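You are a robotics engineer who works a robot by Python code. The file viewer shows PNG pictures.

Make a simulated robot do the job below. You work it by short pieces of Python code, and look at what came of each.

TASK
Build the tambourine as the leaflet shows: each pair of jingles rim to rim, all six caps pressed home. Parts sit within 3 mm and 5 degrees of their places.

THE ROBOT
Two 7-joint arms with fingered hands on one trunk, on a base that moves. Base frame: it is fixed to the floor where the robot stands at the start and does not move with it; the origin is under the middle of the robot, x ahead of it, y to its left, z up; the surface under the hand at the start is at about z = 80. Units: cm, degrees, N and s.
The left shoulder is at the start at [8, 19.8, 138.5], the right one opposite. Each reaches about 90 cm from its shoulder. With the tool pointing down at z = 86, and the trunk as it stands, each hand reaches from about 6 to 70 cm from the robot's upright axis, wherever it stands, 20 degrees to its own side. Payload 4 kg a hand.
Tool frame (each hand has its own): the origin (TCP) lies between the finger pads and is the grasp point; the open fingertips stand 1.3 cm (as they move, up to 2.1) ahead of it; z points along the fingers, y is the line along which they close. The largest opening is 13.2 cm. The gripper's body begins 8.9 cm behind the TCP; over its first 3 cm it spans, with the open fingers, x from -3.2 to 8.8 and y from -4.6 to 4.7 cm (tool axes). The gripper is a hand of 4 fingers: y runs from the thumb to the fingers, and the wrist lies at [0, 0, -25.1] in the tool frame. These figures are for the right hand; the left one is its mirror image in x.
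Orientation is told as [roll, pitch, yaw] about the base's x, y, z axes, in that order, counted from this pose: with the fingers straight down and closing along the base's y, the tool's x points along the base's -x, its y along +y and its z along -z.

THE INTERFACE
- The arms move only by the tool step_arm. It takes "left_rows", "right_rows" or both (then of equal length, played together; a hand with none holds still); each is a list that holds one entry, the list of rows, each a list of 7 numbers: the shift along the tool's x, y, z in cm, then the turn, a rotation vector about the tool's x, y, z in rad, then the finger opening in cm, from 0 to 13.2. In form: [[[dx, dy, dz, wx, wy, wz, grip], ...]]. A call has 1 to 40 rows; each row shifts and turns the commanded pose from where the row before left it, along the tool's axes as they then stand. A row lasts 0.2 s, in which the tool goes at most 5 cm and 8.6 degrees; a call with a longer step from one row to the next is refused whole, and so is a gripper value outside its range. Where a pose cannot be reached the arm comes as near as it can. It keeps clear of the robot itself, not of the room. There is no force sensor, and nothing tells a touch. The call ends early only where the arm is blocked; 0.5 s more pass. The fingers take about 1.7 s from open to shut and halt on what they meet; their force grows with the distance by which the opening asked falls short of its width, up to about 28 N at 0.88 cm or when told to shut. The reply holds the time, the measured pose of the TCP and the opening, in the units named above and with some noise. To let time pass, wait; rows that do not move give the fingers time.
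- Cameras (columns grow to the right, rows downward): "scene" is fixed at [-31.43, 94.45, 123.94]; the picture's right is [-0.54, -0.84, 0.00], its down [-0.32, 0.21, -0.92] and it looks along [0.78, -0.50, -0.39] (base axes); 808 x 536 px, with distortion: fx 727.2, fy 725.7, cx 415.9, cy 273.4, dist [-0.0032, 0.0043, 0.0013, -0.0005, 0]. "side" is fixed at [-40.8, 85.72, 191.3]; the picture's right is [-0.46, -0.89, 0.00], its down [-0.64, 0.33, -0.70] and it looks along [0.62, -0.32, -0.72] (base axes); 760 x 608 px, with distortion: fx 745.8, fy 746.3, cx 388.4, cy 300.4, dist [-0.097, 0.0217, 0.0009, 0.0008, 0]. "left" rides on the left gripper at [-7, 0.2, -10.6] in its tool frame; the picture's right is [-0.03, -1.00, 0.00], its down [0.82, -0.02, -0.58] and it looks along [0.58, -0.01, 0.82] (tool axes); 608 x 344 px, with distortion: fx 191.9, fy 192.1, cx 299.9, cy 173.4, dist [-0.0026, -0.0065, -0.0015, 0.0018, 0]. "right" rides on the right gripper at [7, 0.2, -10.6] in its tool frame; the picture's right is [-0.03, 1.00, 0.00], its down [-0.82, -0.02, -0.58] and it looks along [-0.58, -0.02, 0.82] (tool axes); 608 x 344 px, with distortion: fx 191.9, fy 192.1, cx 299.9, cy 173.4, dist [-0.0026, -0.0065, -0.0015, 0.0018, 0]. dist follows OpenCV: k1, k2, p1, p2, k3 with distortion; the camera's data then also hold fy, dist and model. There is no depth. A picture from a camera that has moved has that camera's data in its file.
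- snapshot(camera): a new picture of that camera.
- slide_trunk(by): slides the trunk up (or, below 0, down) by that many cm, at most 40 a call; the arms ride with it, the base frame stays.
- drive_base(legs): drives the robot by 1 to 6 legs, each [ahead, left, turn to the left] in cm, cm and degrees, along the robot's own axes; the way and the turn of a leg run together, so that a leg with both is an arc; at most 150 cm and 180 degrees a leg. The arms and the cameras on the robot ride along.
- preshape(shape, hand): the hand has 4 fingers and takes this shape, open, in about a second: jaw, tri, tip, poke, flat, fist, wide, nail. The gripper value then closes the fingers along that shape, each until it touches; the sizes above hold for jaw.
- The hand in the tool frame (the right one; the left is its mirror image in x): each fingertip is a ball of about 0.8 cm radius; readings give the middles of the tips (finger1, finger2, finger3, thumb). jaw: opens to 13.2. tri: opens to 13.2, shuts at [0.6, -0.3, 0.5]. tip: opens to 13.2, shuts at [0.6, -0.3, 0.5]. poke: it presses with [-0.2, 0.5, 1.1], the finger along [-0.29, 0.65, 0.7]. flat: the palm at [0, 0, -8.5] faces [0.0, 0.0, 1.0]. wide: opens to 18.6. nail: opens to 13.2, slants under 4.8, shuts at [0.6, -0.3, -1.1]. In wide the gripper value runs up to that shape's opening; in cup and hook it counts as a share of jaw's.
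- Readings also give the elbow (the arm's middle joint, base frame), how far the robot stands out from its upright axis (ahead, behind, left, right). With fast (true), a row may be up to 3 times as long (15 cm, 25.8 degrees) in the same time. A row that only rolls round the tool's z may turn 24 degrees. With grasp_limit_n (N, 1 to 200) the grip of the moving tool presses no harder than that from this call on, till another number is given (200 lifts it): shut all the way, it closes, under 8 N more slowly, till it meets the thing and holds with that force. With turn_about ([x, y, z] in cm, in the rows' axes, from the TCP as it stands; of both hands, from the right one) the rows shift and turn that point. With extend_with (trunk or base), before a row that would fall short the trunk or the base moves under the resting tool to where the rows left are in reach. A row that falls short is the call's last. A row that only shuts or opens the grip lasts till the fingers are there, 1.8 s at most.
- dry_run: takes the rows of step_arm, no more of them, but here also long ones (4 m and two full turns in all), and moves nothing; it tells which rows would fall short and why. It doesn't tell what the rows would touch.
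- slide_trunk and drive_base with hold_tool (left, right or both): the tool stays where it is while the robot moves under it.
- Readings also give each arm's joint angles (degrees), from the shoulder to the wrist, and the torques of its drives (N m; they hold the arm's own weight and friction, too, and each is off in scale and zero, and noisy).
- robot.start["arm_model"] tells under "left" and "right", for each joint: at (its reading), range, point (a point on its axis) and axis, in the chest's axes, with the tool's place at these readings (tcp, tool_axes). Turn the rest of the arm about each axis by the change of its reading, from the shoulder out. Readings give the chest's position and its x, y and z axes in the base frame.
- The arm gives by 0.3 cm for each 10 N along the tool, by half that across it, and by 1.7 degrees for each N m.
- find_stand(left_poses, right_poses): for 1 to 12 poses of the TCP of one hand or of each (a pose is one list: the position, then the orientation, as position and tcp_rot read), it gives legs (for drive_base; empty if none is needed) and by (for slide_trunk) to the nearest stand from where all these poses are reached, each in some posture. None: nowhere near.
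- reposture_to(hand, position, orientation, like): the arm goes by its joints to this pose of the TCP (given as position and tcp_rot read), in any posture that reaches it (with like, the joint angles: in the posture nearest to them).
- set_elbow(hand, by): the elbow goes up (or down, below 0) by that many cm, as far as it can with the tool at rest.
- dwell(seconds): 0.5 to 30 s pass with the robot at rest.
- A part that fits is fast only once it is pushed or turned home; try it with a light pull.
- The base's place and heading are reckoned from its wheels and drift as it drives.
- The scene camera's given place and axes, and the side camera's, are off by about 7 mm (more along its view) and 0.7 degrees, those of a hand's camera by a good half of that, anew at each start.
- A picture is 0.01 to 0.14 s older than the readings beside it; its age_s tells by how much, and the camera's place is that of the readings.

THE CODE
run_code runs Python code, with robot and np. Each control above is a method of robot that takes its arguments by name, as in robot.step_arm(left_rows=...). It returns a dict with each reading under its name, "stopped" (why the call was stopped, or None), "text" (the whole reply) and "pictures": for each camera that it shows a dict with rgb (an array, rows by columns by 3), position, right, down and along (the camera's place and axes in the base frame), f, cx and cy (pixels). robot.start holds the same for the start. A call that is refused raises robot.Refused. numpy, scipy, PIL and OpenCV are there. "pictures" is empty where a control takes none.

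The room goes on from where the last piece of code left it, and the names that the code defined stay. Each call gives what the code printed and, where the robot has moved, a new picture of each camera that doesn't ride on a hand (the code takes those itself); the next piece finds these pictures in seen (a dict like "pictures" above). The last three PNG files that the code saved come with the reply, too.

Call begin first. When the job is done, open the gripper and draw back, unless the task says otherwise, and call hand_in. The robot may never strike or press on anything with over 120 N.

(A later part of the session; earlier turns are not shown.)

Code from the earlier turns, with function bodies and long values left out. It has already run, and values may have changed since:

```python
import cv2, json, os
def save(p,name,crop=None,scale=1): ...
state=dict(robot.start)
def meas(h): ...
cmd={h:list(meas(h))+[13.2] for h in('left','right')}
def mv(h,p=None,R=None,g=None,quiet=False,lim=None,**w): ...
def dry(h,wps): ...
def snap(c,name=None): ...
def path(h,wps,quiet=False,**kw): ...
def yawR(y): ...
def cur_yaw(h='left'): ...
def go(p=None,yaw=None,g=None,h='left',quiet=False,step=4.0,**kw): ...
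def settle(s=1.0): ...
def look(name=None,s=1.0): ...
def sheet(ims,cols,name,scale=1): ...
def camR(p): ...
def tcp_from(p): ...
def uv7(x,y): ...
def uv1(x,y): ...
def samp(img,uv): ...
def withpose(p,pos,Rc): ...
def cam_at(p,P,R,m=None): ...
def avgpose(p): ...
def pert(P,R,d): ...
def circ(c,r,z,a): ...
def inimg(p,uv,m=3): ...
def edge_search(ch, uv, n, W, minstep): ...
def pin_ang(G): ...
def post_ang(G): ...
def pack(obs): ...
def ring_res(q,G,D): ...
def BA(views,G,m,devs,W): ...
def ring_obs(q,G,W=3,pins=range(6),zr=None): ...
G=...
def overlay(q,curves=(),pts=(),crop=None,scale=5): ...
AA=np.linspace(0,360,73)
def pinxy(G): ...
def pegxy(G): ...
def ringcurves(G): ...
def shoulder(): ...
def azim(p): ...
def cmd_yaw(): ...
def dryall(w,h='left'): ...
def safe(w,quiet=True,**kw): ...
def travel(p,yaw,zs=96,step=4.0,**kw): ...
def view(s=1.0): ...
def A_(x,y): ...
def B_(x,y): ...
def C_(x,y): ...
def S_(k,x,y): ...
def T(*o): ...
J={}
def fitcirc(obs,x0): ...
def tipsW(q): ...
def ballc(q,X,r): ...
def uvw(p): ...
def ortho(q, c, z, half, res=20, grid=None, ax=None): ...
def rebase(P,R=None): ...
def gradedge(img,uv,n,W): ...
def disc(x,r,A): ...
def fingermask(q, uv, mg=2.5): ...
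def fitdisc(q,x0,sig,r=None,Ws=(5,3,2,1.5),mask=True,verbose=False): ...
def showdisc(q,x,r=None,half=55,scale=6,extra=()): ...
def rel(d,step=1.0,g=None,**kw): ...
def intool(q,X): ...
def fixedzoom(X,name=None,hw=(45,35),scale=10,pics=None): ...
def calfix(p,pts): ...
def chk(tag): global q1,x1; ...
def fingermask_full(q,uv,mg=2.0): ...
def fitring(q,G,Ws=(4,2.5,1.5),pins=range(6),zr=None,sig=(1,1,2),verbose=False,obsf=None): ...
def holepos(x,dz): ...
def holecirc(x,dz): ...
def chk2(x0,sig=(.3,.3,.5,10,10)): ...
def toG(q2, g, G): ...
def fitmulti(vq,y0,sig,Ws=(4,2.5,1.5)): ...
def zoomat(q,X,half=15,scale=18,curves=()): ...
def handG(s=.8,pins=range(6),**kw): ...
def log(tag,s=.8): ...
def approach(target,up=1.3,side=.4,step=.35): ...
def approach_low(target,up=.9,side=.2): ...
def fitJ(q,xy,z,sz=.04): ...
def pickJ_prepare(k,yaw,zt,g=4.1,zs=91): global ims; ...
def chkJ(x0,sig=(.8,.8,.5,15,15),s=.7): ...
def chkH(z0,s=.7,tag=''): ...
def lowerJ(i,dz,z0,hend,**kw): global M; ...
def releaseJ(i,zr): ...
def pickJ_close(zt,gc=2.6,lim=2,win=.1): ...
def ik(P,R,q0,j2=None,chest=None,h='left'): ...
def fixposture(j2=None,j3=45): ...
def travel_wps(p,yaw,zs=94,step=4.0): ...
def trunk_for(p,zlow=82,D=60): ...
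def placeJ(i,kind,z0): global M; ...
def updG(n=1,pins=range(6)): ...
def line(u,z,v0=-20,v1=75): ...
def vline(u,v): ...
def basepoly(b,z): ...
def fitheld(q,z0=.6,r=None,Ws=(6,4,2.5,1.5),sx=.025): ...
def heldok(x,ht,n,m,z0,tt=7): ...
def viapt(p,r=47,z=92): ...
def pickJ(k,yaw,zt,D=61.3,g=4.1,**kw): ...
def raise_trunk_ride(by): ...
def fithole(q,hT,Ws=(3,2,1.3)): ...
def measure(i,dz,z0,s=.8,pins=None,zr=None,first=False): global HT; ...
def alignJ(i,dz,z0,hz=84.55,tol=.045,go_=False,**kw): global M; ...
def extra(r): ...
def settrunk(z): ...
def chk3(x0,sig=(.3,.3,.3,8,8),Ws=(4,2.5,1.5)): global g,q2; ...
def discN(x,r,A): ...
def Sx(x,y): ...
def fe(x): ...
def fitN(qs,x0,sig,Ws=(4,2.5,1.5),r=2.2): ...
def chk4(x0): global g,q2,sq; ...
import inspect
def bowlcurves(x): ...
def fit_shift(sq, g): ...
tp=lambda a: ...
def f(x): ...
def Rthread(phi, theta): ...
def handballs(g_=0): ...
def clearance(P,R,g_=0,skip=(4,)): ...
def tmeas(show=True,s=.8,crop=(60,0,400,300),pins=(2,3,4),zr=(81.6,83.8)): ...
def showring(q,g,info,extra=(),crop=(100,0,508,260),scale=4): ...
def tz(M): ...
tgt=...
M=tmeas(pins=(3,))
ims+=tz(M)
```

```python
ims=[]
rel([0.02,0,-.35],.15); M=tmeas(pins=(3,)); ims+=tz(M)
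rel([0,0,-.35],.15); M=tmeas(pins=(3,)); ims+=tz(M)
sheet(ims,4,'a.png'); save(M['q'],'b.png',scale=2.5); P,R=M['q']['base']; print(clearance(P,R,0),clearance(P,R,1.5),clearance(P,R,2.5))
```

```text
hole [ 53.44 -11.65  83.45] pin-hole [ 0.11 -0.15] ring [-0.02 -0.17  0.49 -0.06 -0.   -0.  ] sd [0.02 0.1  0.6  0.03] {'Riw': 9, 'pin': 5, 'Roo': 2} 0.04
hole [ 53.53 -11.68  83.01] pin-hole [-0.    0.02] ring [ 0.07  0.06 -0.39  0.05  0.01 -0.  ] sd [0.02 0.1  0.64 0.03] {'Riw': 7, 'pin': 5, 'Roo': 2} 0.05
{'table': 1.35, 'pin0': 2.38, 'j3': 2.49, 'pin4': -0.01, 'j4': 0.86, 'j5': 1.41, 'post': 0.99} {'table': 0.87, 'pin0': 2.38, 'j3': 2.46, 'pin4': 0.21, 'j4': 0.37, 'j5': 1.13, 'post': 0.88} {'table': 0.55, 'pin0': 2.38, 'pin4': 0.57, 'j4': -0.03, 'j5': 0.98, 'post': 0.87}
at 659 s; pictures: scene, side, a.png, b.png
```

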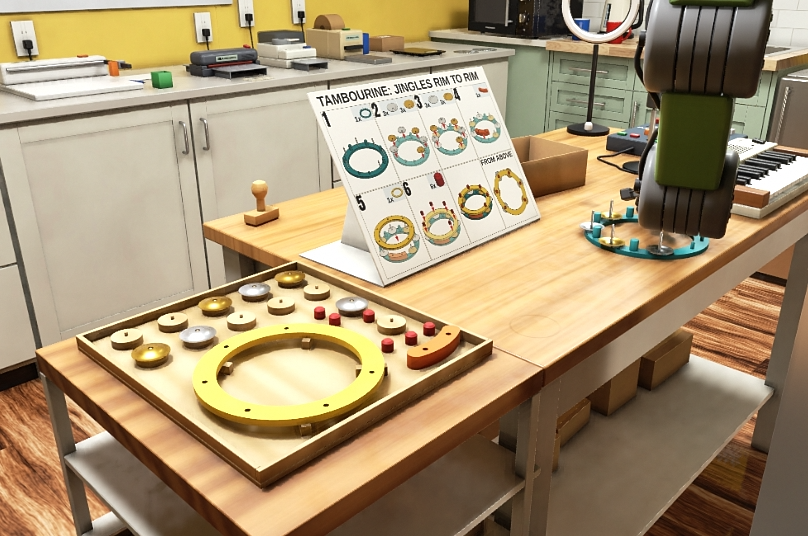

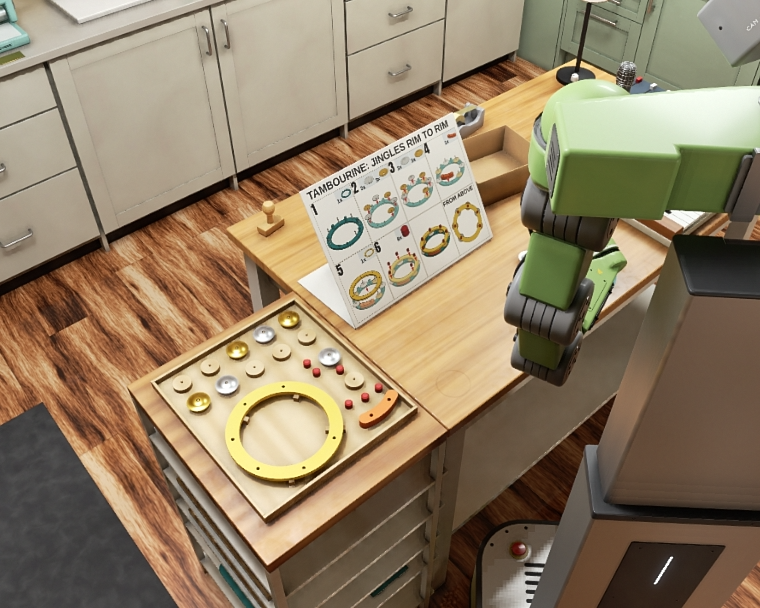

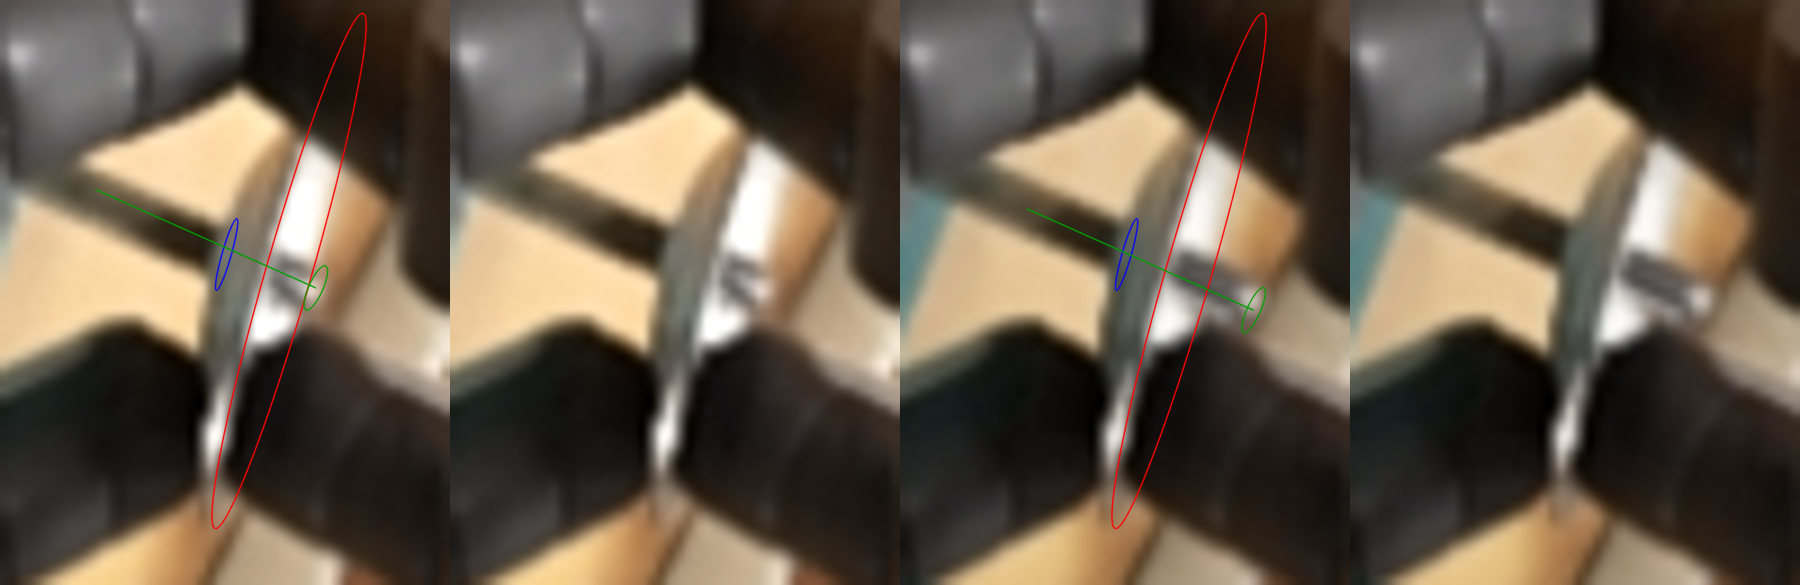

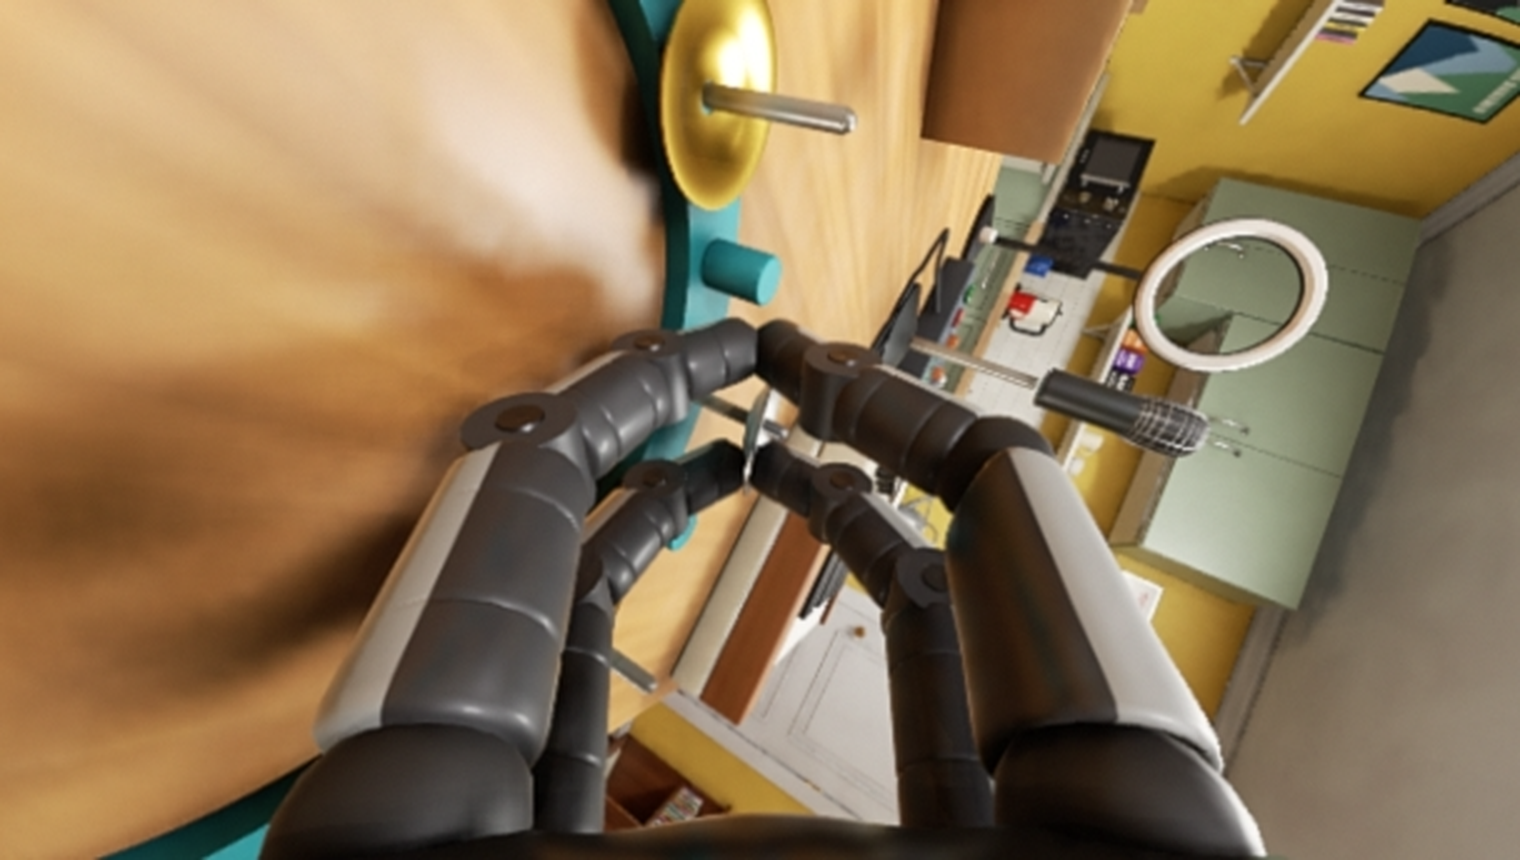

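```python
ims=[]
back=np.array([np.cos(np.radians(147)),np.sin(np.radians(147)),0])
mv('left',g=1.0,quiet=True,lim=3); q=view(.6); ims.append(overlay(q,crop=(230,100,360,230),scale=4.5))
rel(back*1.2,.3); q=view(.6); ims.append(overlay(q,crop=(230,100,360,230),scale=4.5))
rel(back*1.4+[0,0,.1],.35); q=view(.8); ims.append(overlay(q,crop=(230,100,360,230),scale=4.5))
sheet(ims,3,'a.png')
```

```text
at 664 s; pictures: scene, side, a.png
```

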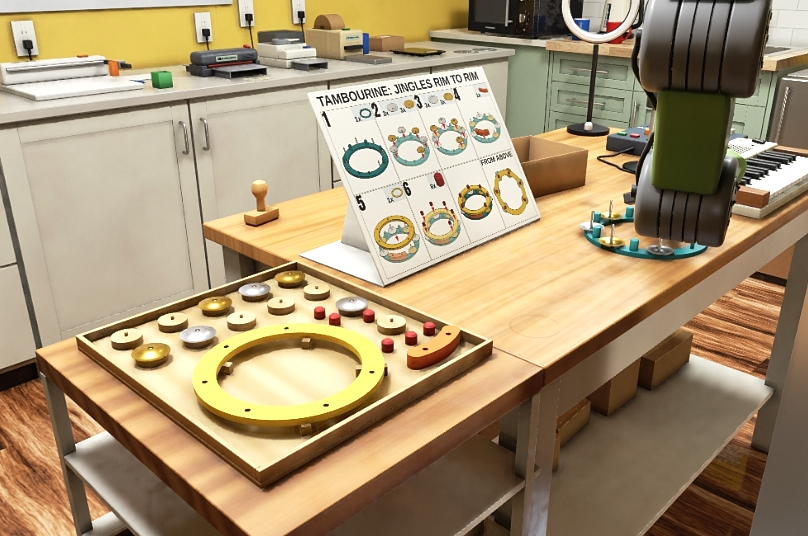

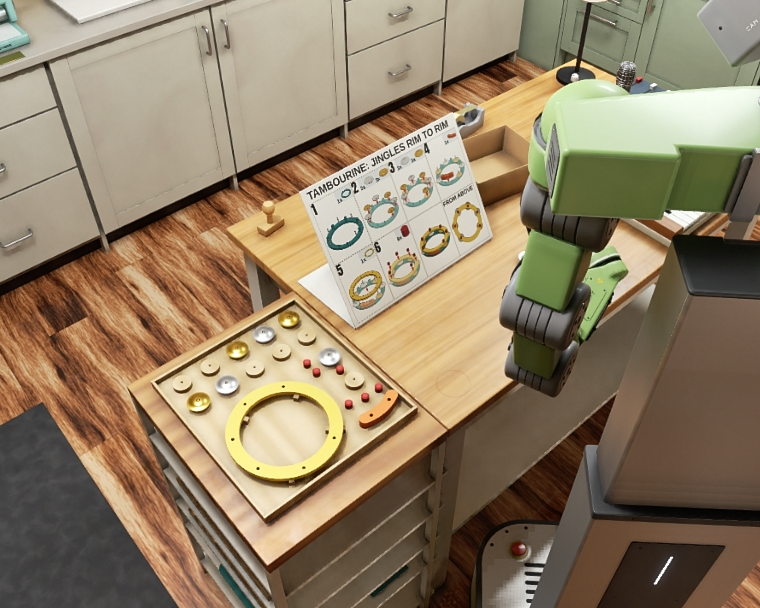

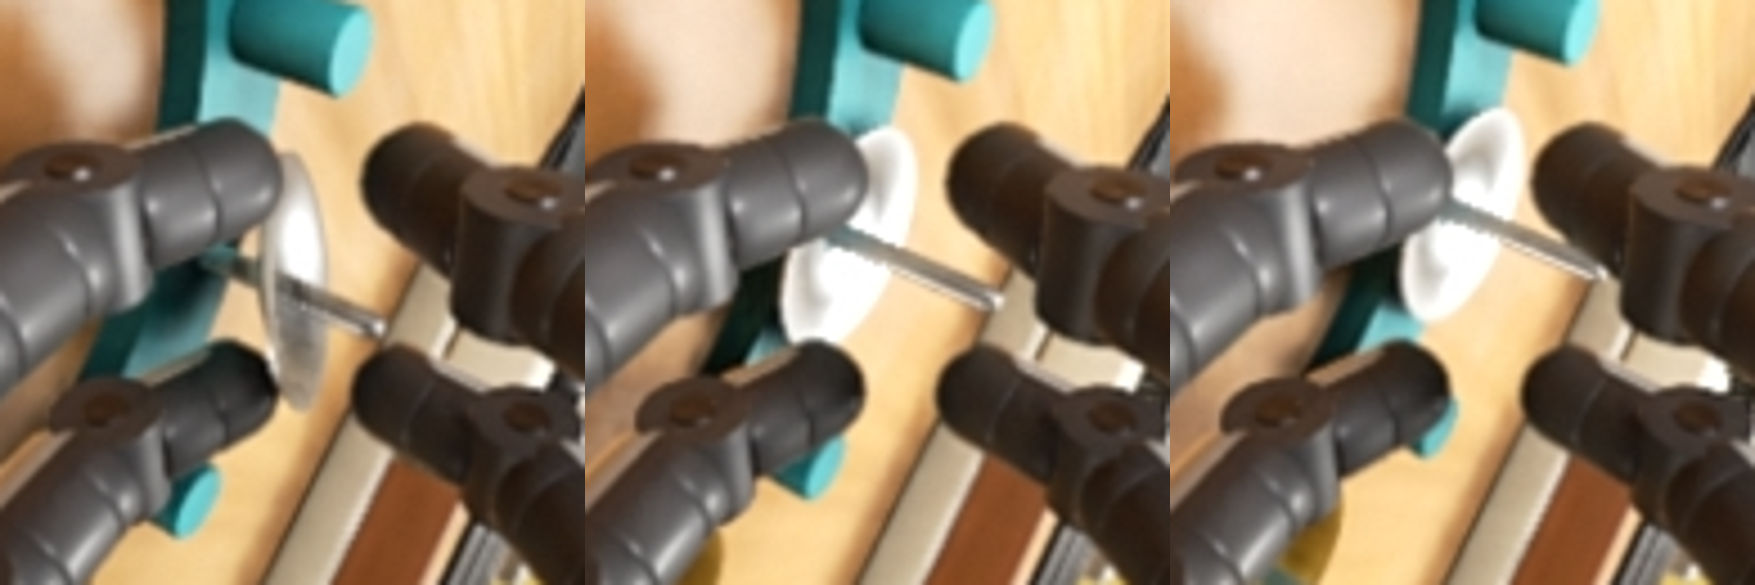

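```python
rel([0,0,9],1.5)
w=[dict(p=[46,-4,94],R=yawR(-280),ang=6,step=2),dict(R=yawR(-220)),dict(R=yawR(-166))]
print(dryall(w)); path('left',w)
print(state['left_elbow'])
settrunk(139)
path('left',[dict(p=[47,-4.5,92])])
qq=handG(.8,zr=(82.3,83.9)); save(qq,'a.png',scale=2.5)
for i in range(6):
    x,n,m=fitdisc(qq,np.r_[pinxy(G)[i],81.3,0,0],np.array([.3,.3,.15,5,5]),r=2.2); print('bowl',i,x[:2]-pinxy(G)[i],x[2:],n,round(m,2))
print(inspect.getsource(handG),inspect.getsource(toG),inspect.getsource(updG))
```

```text
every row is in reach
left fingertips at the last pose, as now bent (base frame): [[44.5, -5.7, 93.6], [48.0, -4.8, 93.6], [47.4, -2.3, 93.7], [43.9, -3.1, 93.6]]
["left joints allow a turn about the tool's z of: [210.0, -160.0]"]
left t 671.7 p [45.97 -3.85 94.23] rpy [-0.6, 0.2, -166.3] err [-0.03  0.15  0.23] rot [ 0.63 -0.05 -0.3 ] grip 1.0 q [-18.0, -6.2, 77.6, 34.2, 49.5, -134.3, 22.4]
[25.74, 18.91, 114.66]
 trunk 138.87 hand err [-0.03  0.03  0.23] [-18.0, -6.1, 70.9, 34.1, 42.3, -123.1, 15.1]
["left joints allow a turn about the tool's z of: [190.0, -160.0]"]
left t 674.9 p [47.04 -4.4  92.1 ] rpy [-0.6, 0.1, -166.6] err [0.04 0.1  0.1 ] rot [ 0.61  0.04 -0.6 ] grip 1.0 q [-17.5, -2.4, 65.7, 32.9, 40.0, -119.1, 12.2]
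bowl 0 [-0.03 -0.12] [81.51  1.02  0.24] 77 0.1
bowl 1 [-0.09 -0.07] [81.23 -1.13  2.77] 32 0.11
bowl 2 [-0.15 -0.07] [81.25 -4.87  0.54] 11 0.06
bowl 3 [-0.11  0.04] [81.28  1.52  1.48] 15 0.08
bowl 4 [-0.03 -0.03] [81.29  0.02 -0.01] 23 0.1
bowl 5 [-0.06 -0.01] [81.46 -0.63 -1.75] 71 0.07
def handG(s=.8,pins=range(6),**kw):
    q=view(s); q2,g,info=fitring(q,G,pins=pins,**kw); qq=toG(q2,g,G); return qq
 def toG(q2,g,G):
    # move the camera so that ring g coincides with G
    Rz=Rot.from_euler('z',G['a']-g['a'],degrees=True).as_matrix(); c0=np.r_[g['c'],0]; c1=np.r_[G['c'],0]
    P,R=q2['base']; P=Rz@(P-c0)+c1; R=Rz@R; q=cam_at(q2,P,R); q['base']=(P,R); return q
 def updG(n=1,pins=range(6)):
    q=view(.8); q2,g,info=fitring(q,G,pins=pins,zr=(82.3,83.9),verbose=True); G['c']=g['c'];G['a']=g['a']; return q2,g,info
at 676 s; pictures: scene, side, a.png
```

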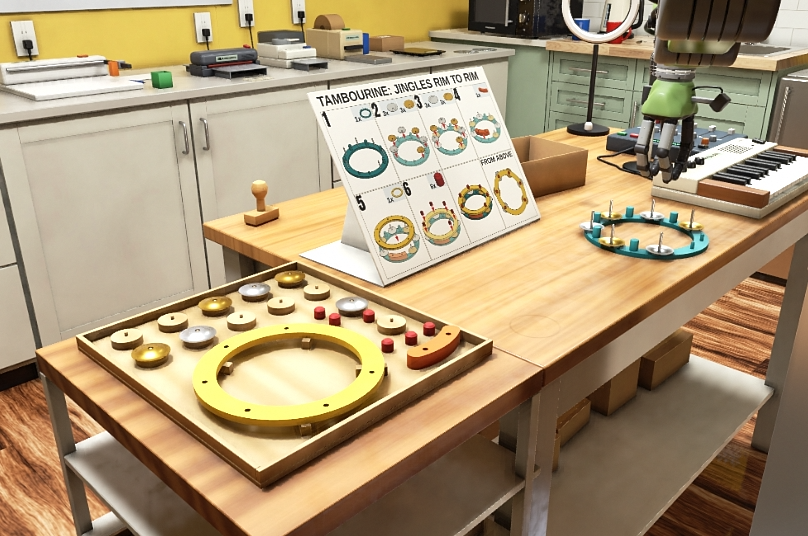

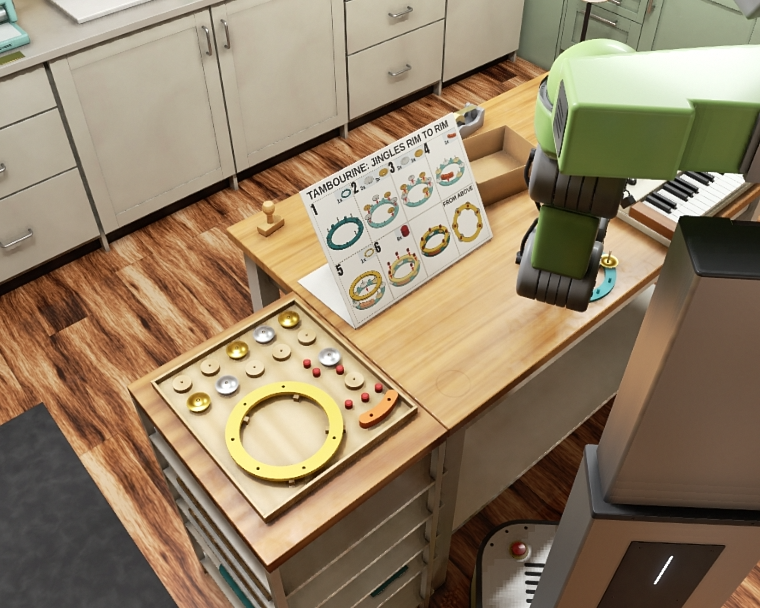

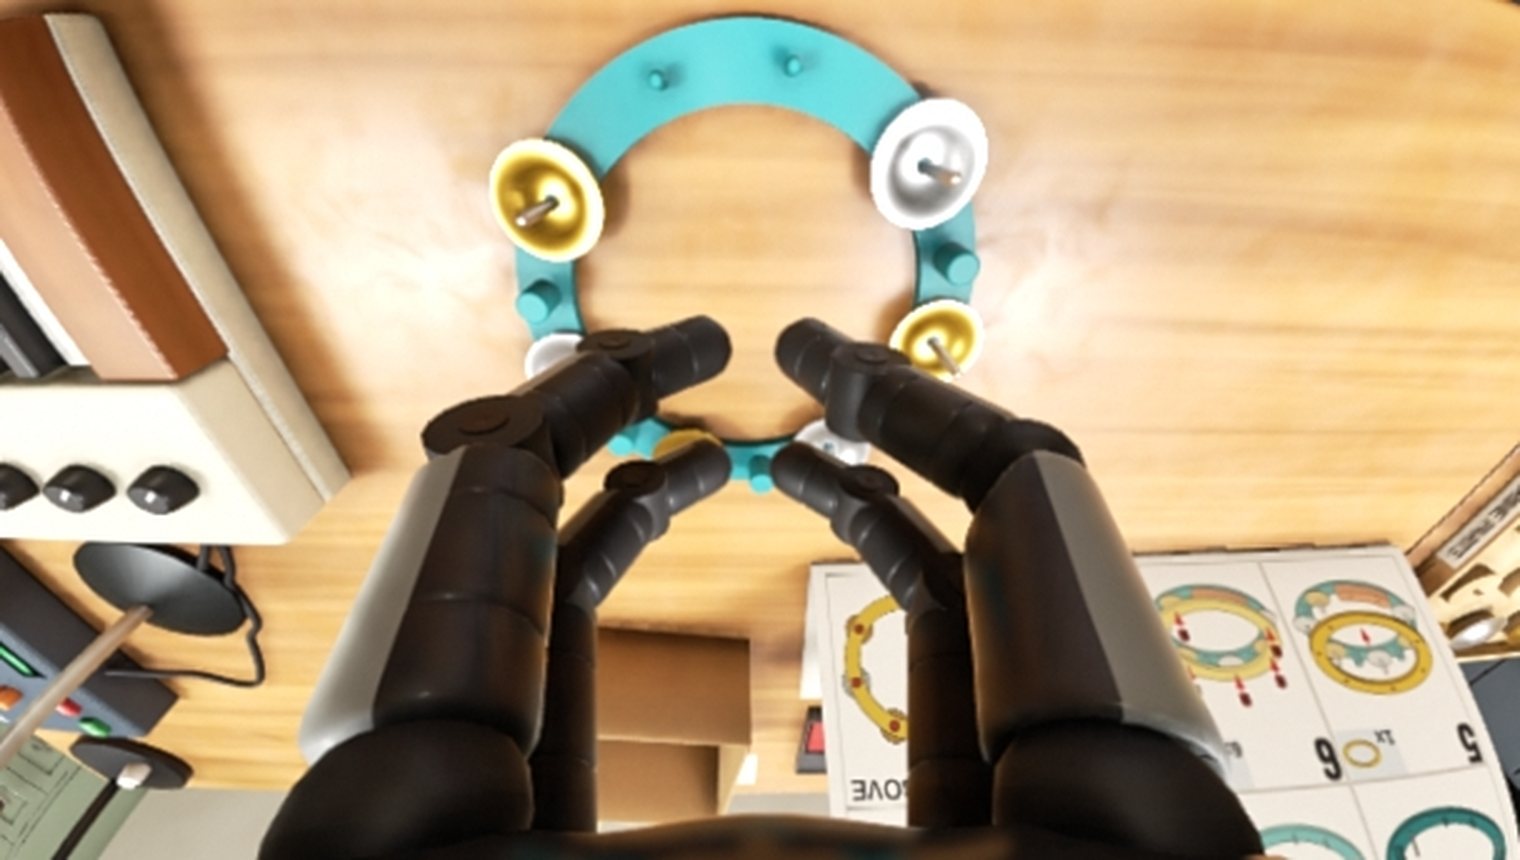

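```python
print(J)
k='sd3'
mv('left',g=4.1,quiet=True)
rebase(meas('left')[0]*0.5+cmd['left'][0]*0.5)
travel([50,25,96],-166,zs=96)
travel(viapt(J[k]),-166,zs=96); settrunk(trunk_for(J[k],D=60.5))
travel([*J[k][:2],86],-166,zs=90)
q=view(.8); x,n,m=fitJ(q,J[k],81.5); print(k,'hover fit',x,n,round(m,2),'prior',J[k],'hand',q['base'][0],state['left_joint angles'])
save(showdisc(q,x,r=2.2,half=90,scale=5),'a.png')
```

```text
{'gb1': array([40.7 , 51.53, 81.65]), 'sd1': array([48.02, 53.59, 82.1 ]), 'sb1': array([55.08, 55.27, 81.65]), 'gb2': array([53.47, 61.36, 81.72]), 'sb2': array([51.91, 67.42, 81.69]), 'sd2': array([50.37, 73.47, 82.1 ]), 'gd1': array([48.8 , 79.5 , 82.04]), 'gd2': array([60.8 , 56.77, 82.1 ]), 'sd3': array([59.25, 62.89, 82.01]), 'gd3': array([57.67, 68.93, 82.06]), 'gb3': array([56.28, 74.94, 81.6 ]), 'sb3': array([54.78, 81.  , 81.6 ])}
 trunk 134.53 hand err [ 0.38 -0.02  0.69] [67.4, 0.5, 60.9, 44.9, 49.4, -134.2, -63.3]
sd3 hover fit [59.42 62.76 81.53 -0.02 -0.25] 66 0.08 prior [59.25 62.89 82.01] hand [59.68 63.   86.48] [67.6, 25.6, 34.0, 33.0, 36.5, -112.7, -76.2]
at 687 s; pictures: scene, side, a.png
```

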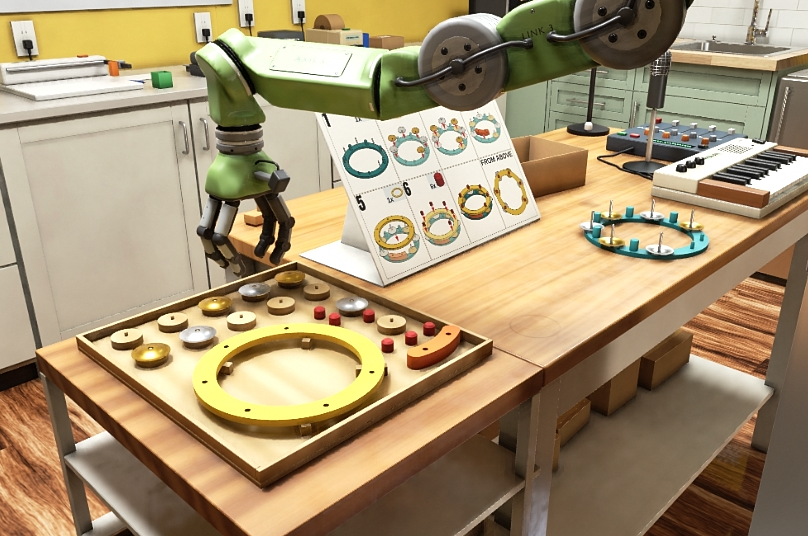

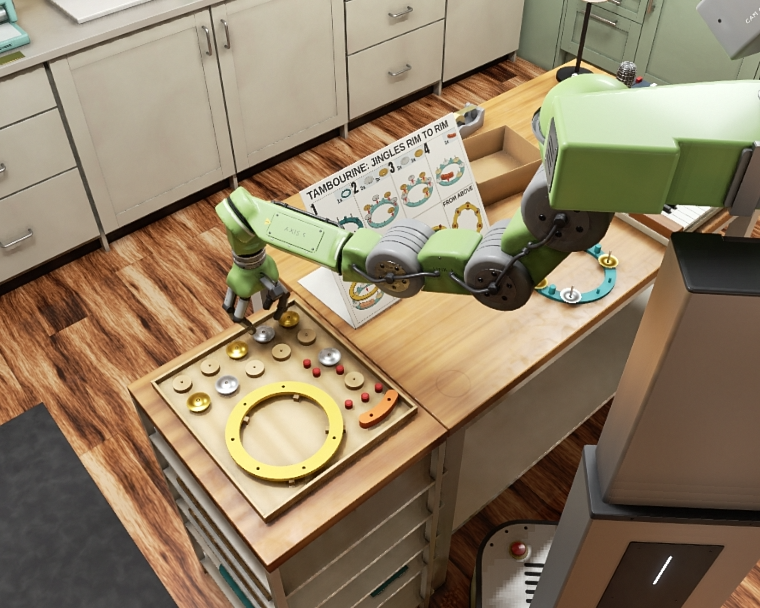

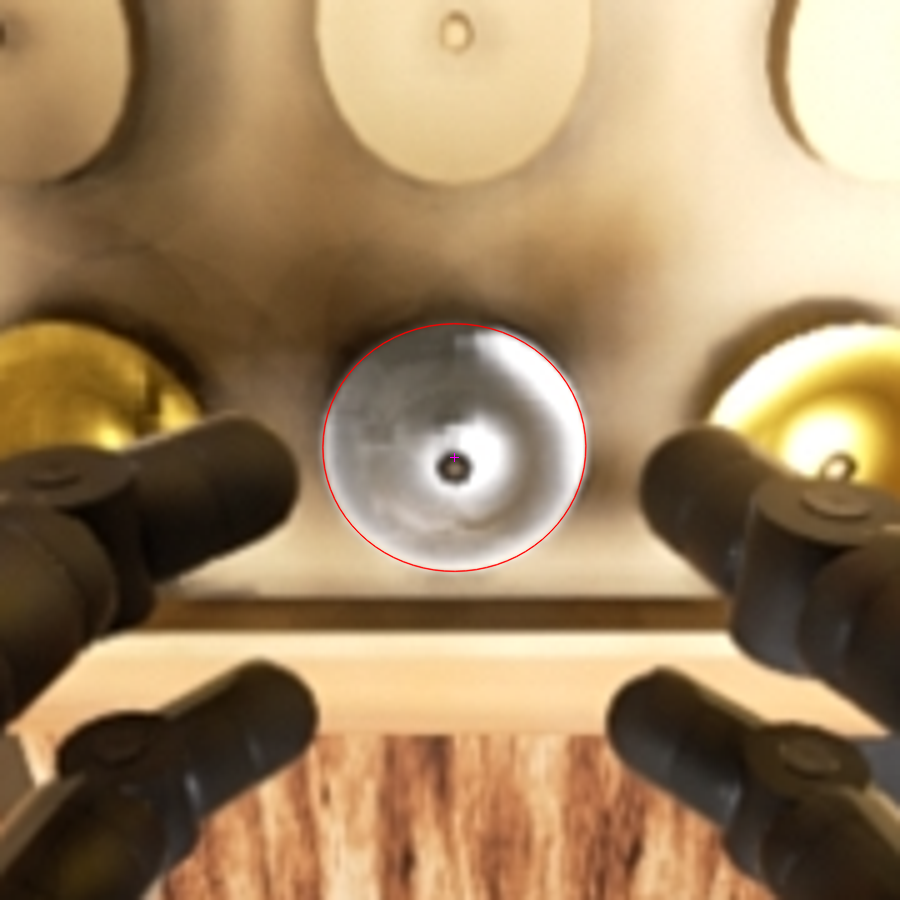

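```python
def lowfit(x,zt,zr=81.5,n_it=4,tol=.08):
    tgt=cmd['left'][0]+np.r_[x[:2],zr+zt+.15]-q['base'][0]
    for it in range(n_it):
        approach_low(tgt); q_=view(.8); x,n,m=fitJ(q_,x,zr); ht=intool(q_,x[:3]); P,R=q_['base']
        e=np.r_[x[:2]-P[:2],0]; e[2]=(x[2]+zr)/2+zt-P[2]
        print(' low fit',x,n,round(m,2),'tool',ht,'hand',P,'e',e)
        if np.linalg.norm(e[:2])<tol and abs(e[2])<.06: break
        tgt=tgt+e*.85
    return q_,x
ims=[]
q,x=lowfit(x,.42)
ims.append(showdisc(q,x,r=2.2,half=70,scale=5))
xh,ht,n,m=chkH(.42,tag='open')
sheet(ims,2,'a.png'); fixedzoom(x[:3],'b.png')
```

```text
low fit [59.35 62.8  81.63  0.32 -0.57] 71 0.13 tool [ 0.03 -0.07  0.68] hand [59.34 62.72 82.31] e [ 0.01  0.08 -0.33]
 low fit [59.36 62.76 81.6   0.25 -0.39] 69 0.09 tool [-0.06 -0.02  0.48] hand [59.42 62.74 82.07] e [-0.06  0.01 -0.1 ]
 low fit [59.36 62.75 81.59  0.39 -0.43] 71 0.09 tool [-0.05  0.01  0.47] hand [59.41 62.77 82.07] e [-0.04 -0.02 -0.1 ]
 low fit [59.34 62.71 81.59  0.27 -0.5 ] 64 0.13 tool [-0.01  0.01  0.46] hand [59.35 62.72 82.05] e [-0.01 -0.01 -0.08]
open 4.0 ytips 2.79 hand [59.34 62.73 82.07] held [0.01 0.02 0.54 2.22] tilt [ 0.69 -1.3 ] 62 0.11
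at 697 s; pictures: scene, side, a.png, b.png
```

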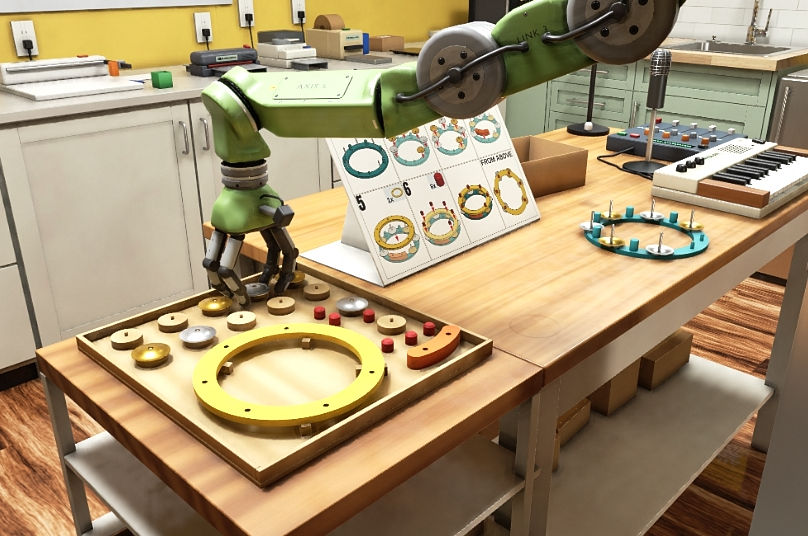

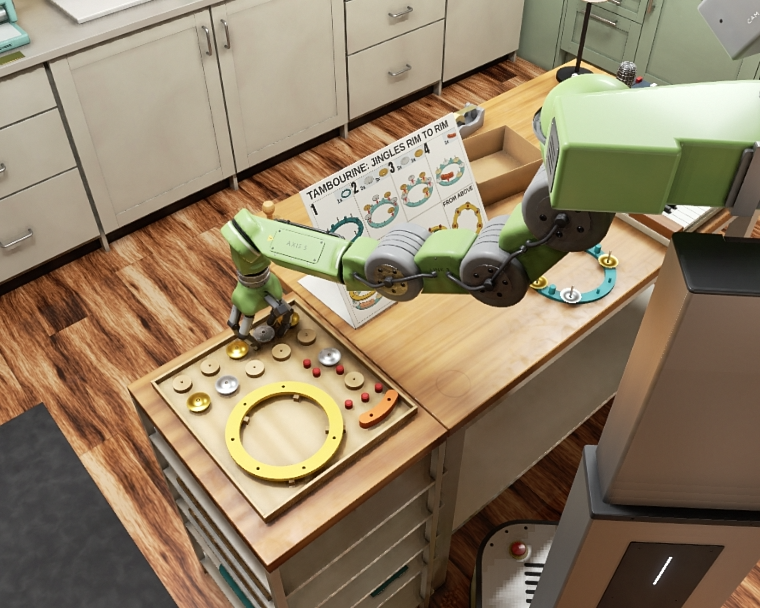

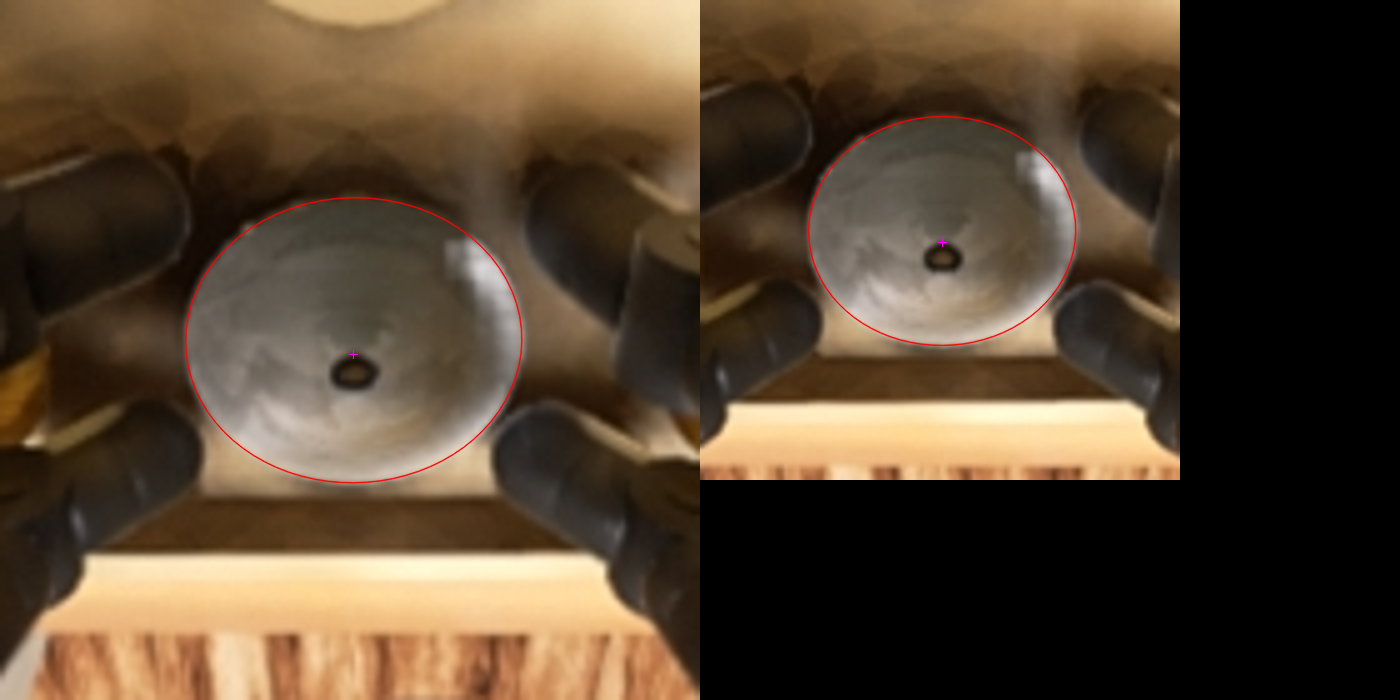

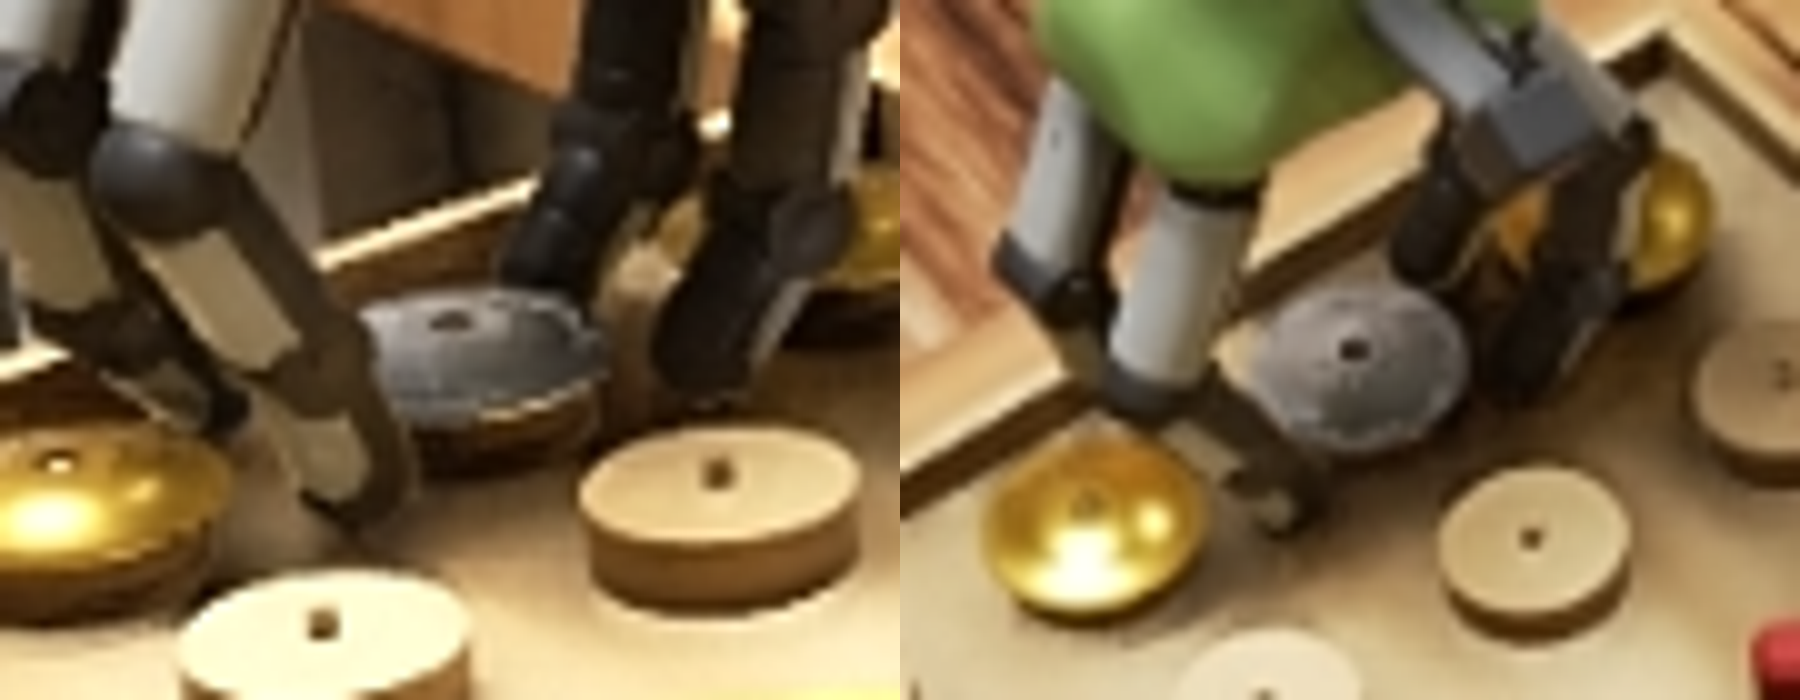

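```python
def zt_now(s=.6):
    q=view(s); xh,ht,n,m=fitheld(q,.5); return q,xh,ht,n,m
def pr():
    q,xh,ht,n,m=zt_now(); print('cmd z',cmd['left'][0][2].round(2),'hand',q['base'][0],'rim',ht,n,'tq',state['left_joint torques'][:5],'tipz',np.array(state['left_fingertips'])[:,2])
pr()
z_c=cmd['left'][0][2]
for dz in (.6,-.15,-.15,-.1,-.1,-.1):
    rel([0,0,dz],.15); pr()
```

```text
cmd z 81.14 hand [59.34 62.73 82.07] rim [0.02 0.03 0.54 2.22] 64 tq [0.15, 17.39, 11.66, 4.24, -0.17] tipz [0.47 0.46 0.4  0.6 ]
cmd z 81.74 hand [59.4  62.92 82.41] rim [0.01 0.12 0.88 2.22] 65 tq [0.03, 20.09, 13.7, 5.26, -0.08] tipz [0.5  0.46 0.4  0.6 ]
cmd z 81.59 hand [59.45 62.9  82.34] rim [0.02 0.12 0.76 2.21] 61 tq [0.15, 19.84, 13.76, 5.23, -0.09] tipz [0.5  0.46 0.4  0.6 ]
cmd z 81.44 hand [59.29 62.95 82.17] rim [0.02 0.13 0.53 2.21] 71 tq [0.11, 19.97, 13.74, 5.26, -0.08] tipz [0.5  0.46 0.4  0.6 ]
cmd z 81.34 hand [59.36 62.95 82.04] rim [0.02 0.12 0.45 2.21] 69 tq [0.24, 19.25, 13.17, 4.93, -0.13] tipz [0.5  0.46 0.4  0.6 ]
cmd z 81.24 hand [59.38 62.9  82.08] rim [0.02 0.13 0.52 2.22] 62 tq [-0.05, 19.34, 12.61, 4.74, -0.06] tipz [0.5  0.51 0.4  0.6 ]
cmd z 81.14 hand [59.39 62.88 82.04] rim [0.02 0.1  0.5  2.22] 71 tq [0.22, 16.9, 12.07, 4.49, -0.18] tipz [0.5  0.51 0.4  0.6 ]
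at 704 s; pictures: scene, side
```

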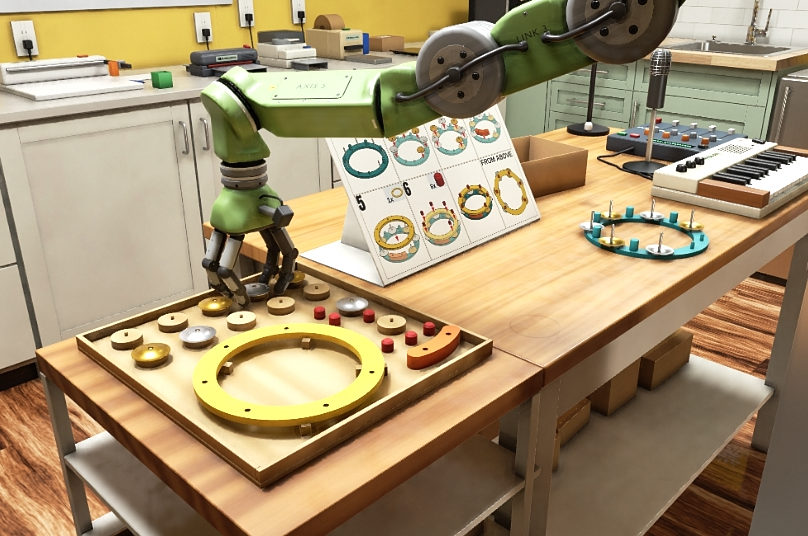

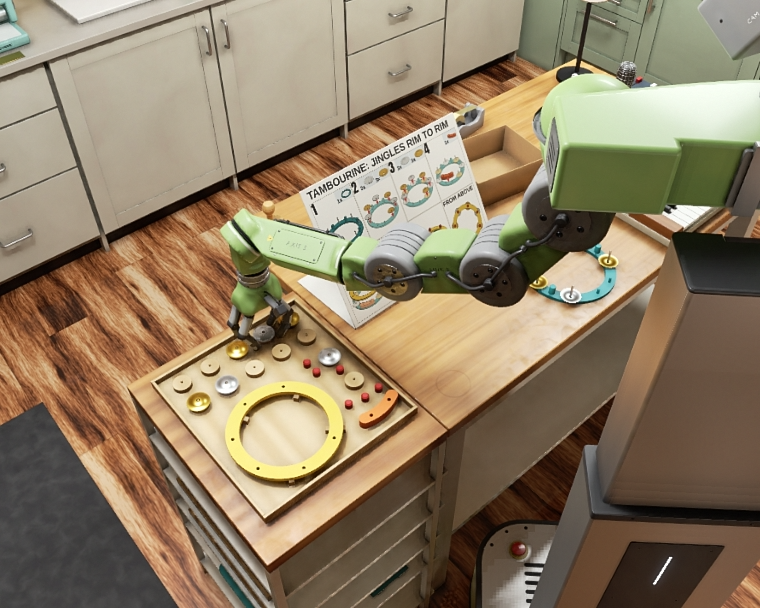

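```python
ims=[]
tgt=cmd['left'][0].copy(); tgt[2]=81.43; tgt[:2]+=0.08*cmd['left'][1][:2,1]
approach_low(tgt); pr()
mv('left',g=3.5,lim=1.5,quiet=True); settle(.4); pr()
mv('left',g=2.8,lim=1.5,quiet=True)
xh,ht,n,m=chkH(.5,tag='closed'); print(state['left_fingertips'])
sheet(ims,2,'a.png')
```

```text
cmd z 81.43 hand [59.37 62.74 81.98] rim [ 0.03 -0.02  0.44  2.19] 59 tq [0.12, 19.84, 13.74, 5.24, -0.07] tipz [0.44 0.52 0.4  0.6 ]
Traceback (most recent call last):
  File "code102", line 4, in <module>
    mv('left',g=3.5,lim=1.5,quiet=True); settle(.4); pr()
                                         ~~~~~~^^^^
  File "code14", line 2, in settle
    def settle(s=1.0): upd(robot.dwell(seconds=s))
                           ~~~~~~~~~~~^^^^^^^^^^^
Refused: 0.4 is not a number from 0.5 to 30
at 708 s; pictures: scene, side
```

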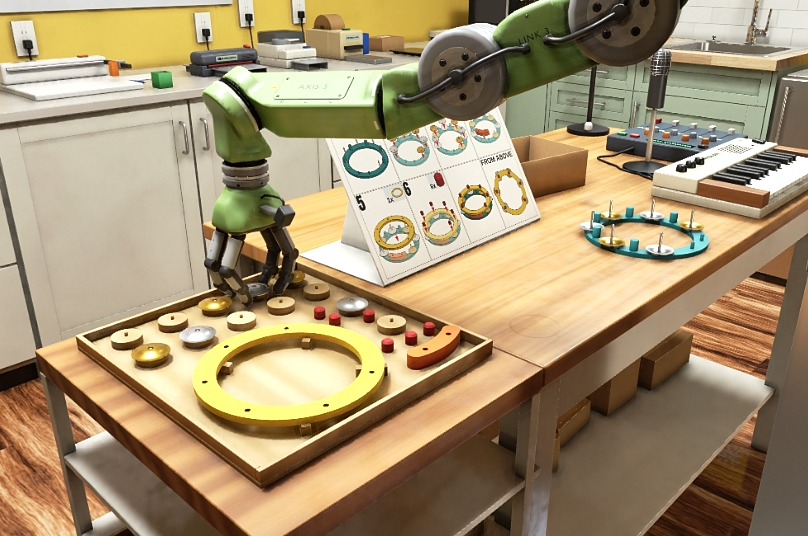

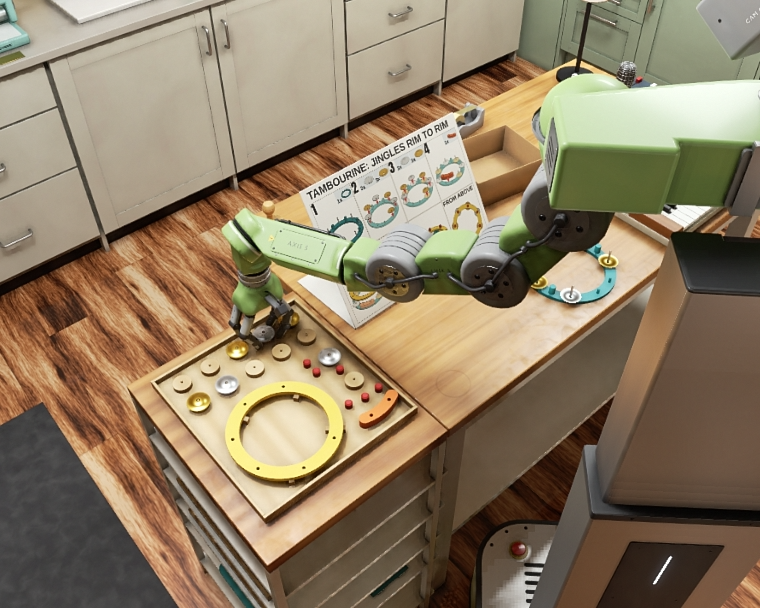

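```python
pr()
mv('left',g=2.8,lim=1.5,quiet=True)
xh,ht,n,m=chkH(.5,tag='closed'); print(state['left_fingertips'])
xh,ht,n,m=chkH(.5,s=1.5,tag='closed later')
sheet(ims,2,'a.png')
```

```text
cmd z 81.43 hand [59.37 62.74 81.98] rim [ 0.02 -0.03  0.44  2.2 ] 53 tq [0.15, 19.87, 13.8, 5.31, -0.08] tipz [0.48 0.53 0.47 0.54]
closed 2.91 ytips 2.18 hand [59.37 62.74 81.96] held [0.02 0.   0.46 2.21] tilt [ 0.31 -1.99] 37 0.16
[[-1.8, 2.18, 0.49], [1.83, 2.14, 0.54], [1.78, -2.2, 0.5], [-1.81, -2.19, 0.51]]
closed later 2.91 ytips 2.18 hand [59.37 62.74 81.97] held [ 0.02 -0.02  0.48  2.22] tilt [-1.47 -2.43] 35 0.09
at 711 s; pictures: scene, side, a.png
```

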